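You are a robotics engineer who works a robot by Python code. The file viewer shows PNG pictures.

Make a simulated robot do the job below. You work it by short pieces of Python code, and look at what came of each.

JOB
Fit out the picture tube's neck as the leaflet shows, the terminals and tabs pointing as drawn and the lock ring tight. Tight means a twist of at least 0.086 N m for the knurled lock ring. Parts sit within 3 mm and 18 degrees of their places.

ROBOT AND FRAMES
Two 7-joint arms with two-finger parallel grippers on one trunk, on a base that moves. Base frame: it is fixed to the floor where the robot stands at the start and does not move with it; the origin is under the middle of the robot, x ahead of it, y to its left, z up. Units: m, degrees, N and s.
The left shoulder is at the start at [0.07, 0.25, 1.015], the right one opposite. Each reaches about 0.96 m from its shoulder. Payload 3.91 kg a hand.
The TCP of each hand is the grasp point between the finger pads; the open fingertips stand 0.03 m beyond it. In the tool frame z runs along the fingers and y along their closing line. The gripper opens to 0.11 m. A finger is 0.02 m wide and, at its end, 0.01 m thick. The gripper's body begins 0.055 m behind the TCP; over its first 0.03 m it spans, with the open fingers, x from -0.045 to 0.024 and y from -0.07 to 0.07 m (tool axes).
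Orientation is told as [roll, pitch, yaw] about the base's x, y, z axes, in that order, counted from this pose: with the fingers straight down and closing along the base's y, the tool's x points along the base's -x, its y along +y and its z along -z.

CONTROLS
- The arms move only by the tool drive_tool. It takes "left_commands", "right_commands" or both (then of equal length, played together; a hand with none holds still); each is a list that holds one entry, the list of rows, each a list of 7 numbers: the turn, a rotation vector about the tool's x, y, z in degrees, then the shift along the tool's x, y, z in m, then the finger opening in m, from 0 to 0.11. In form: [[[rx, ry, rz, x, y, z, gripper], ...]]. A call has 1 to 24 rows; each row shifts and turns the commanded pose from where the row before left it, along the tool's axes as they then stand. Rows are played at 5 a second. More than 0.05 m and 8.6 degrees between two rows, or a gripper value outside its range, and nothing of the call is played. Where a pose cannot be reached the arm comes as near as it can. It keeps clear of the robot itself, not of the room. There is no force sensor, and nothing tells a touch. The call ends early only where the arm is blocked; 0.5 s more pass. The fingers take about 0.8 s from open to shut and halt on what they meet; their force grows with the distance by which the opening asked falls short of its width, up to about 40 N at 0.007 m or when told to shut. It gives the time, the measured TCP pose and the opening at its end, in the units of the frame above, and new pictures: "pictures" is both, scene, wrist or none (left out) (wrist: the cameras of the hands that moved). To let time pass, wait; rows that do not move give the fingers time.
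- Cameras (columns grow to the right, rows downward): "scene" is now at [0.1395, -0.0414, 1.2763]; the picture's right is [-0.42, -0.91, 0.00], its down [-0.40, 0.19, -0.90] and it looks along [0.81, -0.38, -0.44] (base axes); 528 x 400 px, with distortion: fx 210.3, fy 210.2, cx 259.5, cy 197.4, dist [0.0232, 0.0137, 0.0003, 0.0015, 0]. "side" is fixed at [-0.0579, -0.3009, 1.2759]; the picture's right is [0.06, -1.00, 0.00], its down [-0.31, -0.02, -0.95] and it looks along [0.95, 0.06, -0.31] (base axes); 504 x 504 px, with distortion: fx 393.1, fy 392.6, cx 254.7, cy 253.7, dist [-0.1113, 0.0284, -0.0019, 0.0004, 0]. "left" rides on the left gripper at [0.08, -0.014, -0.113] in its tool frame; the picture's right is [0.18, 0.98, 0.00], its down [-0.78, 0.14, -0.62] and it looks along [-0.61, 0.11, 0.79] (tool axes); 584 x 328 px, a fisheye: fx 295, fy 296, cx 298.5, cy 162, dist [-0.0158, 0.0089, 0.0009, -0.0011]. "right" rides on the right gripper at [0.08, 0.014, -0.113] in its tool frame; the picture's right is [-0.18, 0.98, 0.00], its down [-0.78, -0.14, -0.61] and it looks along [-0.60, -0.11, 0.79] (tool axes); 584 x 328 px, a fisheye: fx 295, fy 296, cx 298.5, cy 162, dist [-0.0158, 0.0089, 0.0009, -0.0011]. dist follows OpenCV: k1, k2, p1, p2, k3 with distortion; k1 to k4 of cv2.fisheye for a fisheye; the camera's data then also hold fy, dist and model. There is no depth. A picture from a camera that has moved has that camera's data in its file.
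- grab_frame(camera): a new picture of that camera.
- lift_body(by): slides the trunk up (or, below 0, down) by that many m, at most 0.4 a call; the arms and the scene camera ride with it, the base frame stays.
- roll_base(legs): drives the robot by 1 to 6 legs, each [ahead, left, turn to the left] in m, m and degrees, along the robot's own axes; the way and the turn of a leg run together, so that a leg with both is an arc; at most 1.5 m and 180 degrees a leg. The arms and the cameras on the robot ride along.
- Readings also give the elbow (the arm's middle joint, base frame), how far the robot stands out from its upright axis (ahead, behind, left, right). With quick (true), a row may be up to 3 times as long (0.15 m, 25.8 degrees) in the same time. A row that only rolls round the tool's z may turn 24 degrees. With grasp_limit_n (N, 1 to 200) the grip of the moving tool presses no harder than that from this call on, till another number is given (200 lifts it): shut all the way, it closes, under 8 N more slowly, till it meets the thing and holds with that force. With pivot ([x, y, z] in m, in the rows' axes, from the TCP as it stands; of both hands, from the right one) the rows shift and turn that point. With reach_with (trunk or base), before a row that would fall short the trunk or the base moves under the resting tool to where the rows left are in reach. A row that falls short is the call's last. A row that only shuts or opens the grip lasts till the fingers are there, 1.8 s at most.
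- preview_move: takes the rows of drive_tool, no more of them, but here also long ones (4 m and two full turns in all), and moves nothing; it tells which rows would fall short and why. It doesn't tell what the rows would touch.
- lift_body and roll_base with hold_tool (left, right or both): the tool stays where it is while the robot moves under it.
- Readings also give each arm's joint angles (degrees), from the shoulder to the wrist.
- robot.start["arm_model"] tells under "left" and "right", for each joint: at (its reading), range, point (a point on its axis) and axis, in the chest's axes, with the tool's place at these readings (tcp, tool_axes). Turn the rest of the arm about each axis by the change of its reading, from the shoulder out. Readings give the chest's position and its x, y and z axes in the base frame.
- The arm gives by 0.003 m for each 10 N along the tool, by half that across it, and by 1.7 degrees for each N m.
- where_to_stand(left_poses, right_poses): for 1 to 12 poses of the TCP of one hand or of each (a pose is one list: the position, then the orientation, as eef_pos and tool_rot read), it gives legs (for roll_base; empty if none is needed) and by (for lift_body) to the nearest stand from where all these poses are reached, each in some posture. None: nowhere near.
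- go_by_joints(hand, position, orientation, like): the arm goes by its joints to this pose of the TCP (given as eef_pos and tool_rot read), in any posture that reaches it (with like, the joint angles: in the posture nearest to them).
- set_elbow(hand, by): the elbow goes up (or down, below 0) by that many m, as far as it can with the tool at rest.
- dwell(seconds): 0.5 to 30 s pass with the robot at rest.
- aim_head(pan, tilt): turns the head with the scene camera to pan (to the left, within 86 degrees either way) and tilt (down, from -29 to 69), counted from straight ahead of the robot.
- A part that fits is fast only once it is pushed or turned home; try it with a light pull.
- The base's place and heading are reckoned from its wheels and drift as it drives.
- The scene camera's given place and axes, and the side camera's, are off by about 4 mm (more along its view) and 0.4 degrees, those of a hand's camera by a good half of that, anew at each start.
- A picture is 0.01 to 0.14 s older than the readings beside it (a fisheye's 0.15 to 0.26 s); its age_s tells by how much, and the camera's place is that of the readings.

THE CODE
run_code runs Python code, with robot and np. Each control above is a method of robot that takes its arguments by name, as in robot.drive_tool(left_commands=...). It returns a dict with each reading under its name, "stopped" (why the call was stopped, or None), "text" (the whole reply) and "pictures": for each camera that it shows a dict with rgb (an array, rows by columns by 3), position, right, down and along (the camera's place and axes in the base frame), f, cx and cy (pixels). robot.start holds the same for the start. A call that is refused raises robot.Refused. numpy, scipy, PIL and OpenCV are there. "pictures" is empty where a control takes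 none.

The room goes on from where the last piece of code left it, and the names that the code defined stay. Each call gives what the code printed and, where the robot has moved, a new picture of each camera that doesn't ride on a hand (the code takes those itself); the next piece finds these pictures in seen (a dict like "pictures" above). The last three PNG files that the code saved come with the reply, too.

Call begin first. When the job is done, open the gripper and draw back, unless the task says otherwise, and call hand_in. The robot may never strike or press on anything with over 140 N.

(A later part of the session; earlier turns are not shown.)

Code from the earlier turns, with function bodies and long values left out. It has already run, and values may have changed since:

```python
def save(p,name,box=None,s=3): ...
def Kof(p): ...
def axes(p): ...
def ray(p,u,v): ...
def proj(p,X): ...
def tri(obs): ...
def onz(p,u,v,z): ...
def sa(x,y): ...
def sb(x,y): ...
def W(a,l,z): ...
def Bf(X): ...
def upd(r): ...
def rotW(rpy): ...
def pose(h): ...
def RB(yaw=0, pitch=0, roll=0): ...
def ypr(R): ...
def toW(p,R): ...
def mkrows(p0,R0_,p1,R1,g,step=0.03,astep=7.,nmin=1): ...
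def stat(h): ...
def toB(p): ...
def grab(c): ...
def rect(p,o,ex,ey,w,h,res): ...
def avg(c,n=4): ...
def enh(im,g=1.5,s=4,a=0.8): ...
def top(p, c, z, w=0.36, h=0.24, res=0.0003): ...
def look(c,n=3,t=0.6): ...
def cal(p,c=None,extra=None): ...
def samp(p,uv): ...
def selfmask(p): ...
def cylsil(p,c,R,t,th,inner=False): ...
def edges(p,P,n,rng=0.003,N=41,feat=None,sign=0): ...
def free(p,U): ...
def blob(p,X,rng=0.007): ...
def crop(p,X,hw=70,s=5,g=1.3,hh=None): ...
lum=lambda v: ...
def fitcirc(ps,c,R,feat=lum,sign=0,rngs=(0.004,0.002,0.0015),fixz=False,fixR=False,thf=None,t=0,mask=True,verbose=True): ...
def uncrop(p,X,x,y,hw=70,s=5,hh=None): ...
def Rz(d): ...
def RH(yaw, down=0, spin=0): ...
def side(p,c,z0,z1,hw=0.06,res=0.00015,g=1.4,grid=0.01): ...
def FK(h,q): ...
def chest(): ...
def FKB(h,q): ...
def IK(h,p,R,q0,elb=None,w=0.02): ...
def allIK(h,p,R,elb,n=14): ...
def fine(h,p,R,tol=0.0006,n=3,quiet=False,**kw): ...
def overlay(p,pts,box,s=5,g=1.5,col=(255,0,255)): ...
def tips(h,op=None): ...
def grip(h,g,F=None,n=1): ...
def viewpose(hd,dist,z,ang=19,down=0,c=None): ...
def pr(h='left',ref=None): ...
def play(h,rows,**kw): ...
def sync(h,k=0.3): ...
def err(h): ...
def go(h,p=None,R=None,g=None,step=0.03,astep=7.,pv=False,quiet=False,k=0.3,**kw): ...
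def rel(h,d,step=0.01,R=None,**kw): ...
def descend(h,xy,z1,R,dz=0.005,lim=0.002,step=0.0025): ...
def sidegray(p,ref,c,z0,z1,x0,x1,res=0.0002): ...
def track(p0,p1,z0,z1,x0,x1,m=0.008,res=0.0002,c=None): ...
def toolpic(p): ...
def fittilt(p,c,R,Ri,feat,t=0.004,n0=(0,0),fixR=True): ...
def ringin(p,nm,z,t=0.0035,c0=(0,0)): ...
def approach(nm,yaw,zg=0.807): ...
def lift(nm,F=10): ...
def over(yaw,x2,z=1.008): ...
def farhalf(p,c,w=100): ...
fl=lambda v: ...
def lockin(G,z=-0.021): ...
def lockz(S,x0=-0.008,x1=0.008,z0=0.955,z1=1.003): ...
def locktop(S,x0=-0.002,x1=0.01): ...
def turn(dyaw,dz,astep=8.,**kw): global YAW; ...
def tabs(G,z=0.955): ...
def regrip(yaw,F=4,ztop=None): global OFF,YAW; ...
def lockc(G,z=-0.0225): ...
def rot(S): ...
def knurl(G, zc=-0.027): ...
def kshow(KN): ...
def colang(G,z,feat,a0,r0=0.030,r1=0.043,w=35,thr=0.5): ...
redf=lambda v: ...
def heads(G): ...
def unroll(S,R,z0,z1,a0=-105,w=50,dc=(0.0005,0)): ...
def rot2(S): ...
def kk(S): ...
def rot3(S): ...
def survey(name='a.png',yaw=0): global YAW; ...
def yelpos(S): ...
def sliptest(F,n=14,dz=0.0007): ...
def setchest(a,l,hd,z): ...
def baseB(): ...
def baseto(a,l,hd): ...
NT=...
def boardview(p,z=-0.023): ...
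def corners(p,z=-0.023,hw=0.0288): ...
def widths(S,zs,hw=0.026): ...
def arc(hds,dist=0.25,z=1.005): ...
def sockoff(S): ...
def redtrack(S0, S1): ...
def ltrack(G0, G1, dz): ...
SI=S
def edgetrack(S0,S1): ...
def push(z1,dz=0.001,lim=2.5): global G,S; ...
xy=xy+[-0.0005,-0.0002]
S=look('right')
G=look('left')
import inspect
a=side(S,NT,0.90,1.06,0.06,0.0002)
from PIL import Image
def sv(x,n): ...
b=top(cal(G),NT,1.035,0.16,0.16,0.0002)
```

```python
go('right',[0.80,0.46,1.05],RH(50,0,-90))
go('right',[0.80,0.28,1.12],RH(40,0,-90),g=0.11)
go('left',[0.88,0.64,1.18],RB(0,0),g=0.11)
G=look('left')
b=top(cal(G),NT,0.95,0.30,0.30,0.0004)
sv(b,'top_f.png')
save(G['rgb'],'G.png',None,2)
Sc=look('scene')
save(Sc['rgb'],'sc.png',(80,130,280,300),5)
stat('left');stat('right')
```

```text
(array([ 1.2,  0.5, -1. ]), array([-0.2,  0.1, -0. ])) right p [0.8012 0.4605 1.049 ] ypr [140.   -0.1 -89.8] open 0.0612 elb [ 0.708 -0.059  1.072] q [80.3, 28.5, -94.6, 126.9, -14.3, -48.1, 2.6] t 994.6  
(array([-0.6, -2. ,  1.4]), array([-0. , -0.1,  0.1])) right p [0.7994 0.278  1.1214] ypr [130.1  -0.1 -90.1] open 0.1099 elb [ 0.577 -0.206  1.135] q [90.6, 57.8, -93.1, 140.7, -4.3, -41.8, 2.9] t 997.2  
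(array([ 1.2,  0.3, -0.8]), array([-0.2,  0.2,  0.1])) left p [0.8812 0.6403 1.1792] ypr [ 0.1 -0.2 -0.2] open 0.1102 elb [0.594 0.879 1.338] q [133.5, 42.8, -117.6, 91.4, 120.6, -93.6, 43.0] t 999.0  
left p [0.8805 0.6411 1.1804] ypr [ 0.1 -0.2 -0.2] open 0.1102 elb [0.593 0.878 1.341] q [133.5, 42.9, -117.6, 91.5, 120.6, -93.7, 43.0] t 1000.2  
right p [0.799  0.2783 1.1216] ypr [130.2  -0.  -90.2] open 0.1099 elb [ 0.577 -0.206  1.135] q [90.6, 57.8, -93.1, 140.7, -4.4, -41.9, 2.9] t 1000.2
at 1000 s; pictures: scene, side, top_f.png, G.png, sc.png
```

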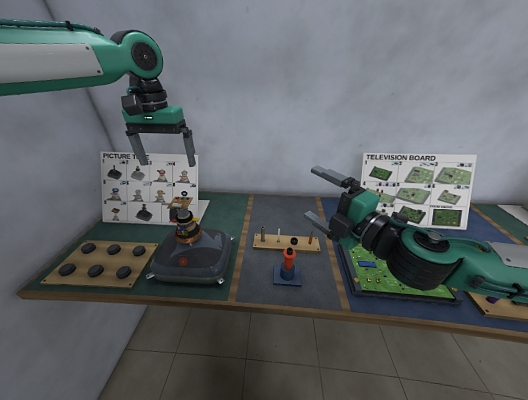

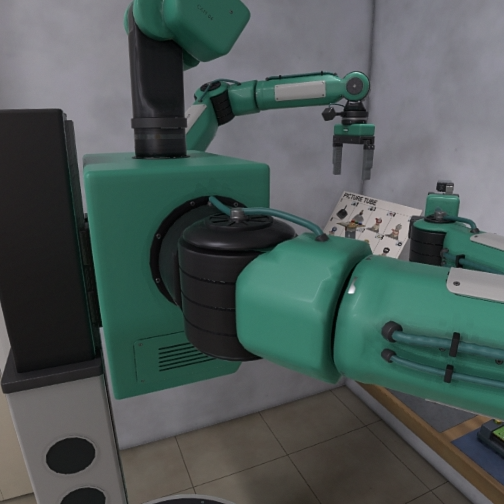

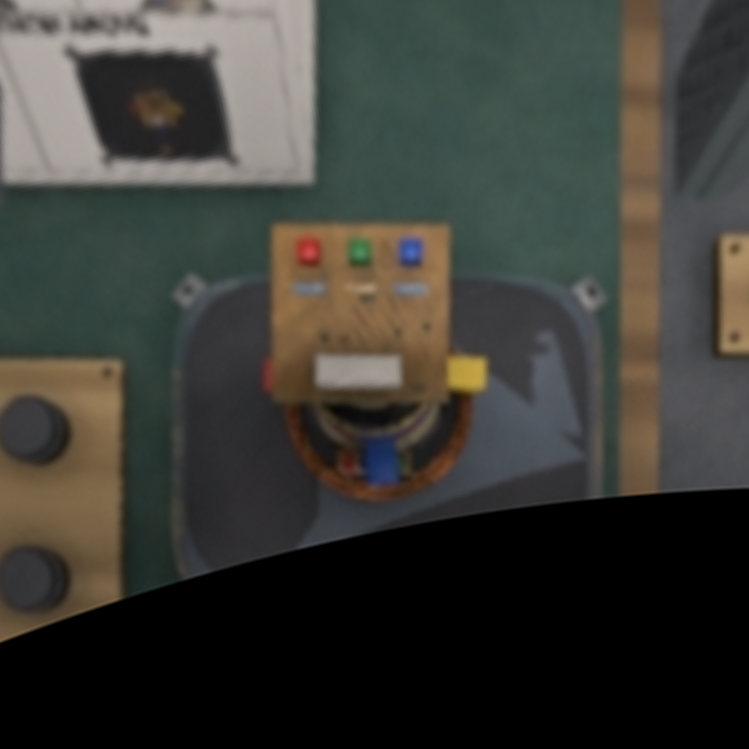

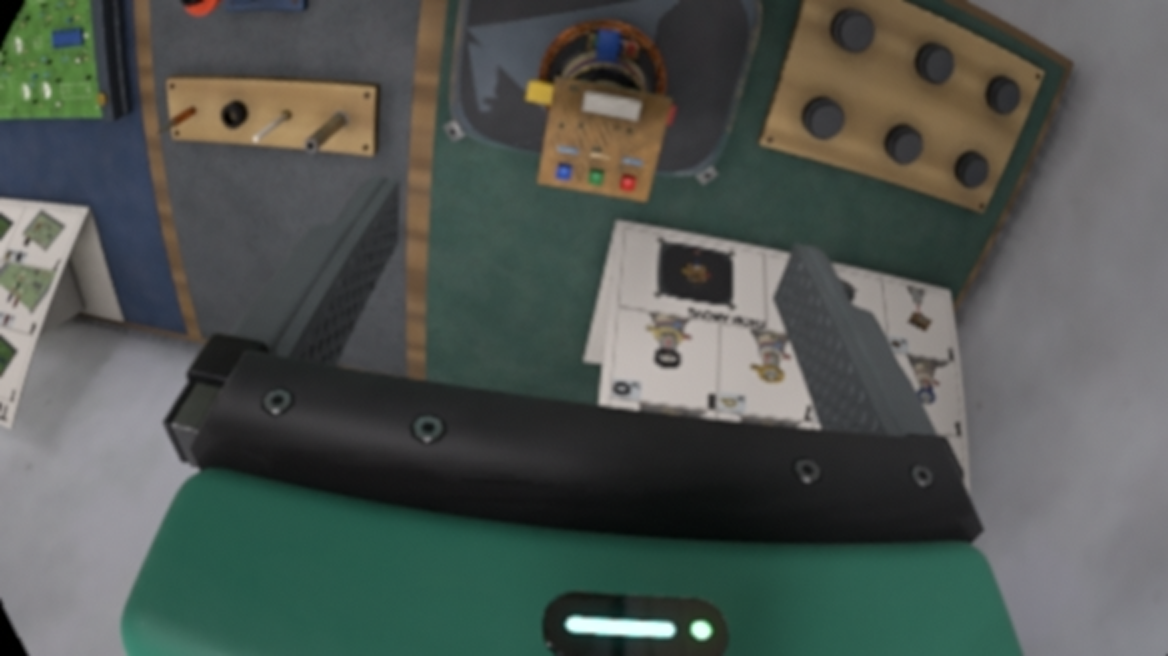

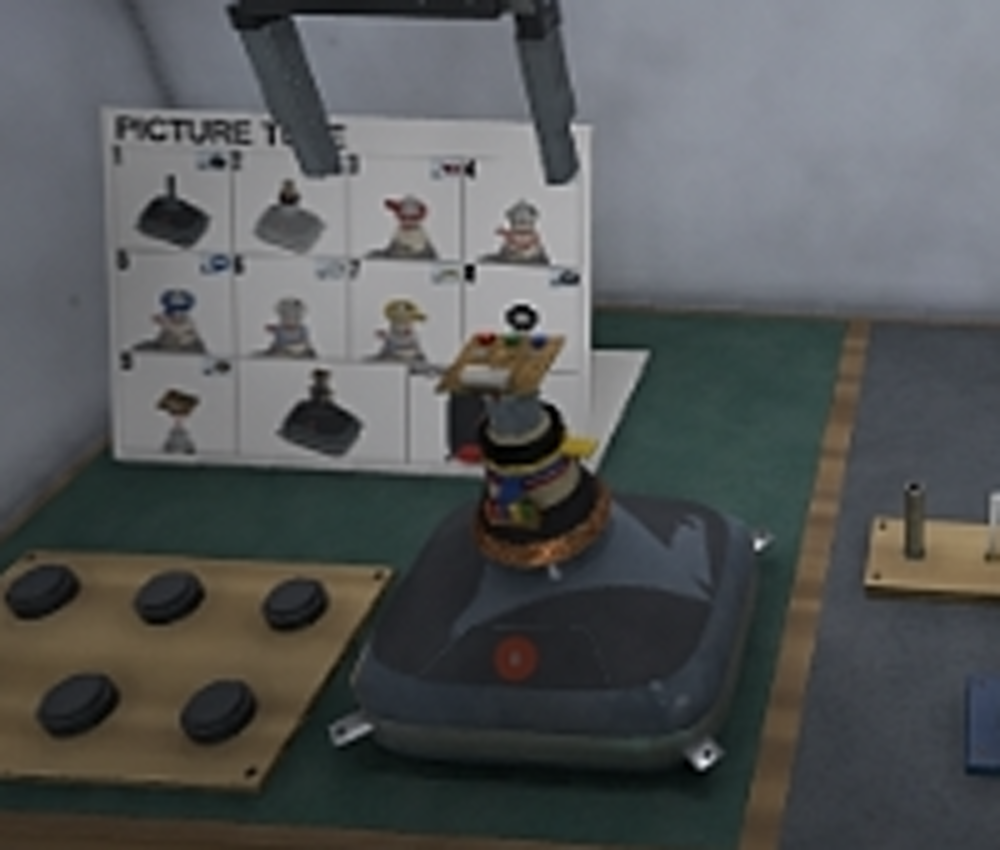

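Request:
hand_in()

```text
Handed in.
```

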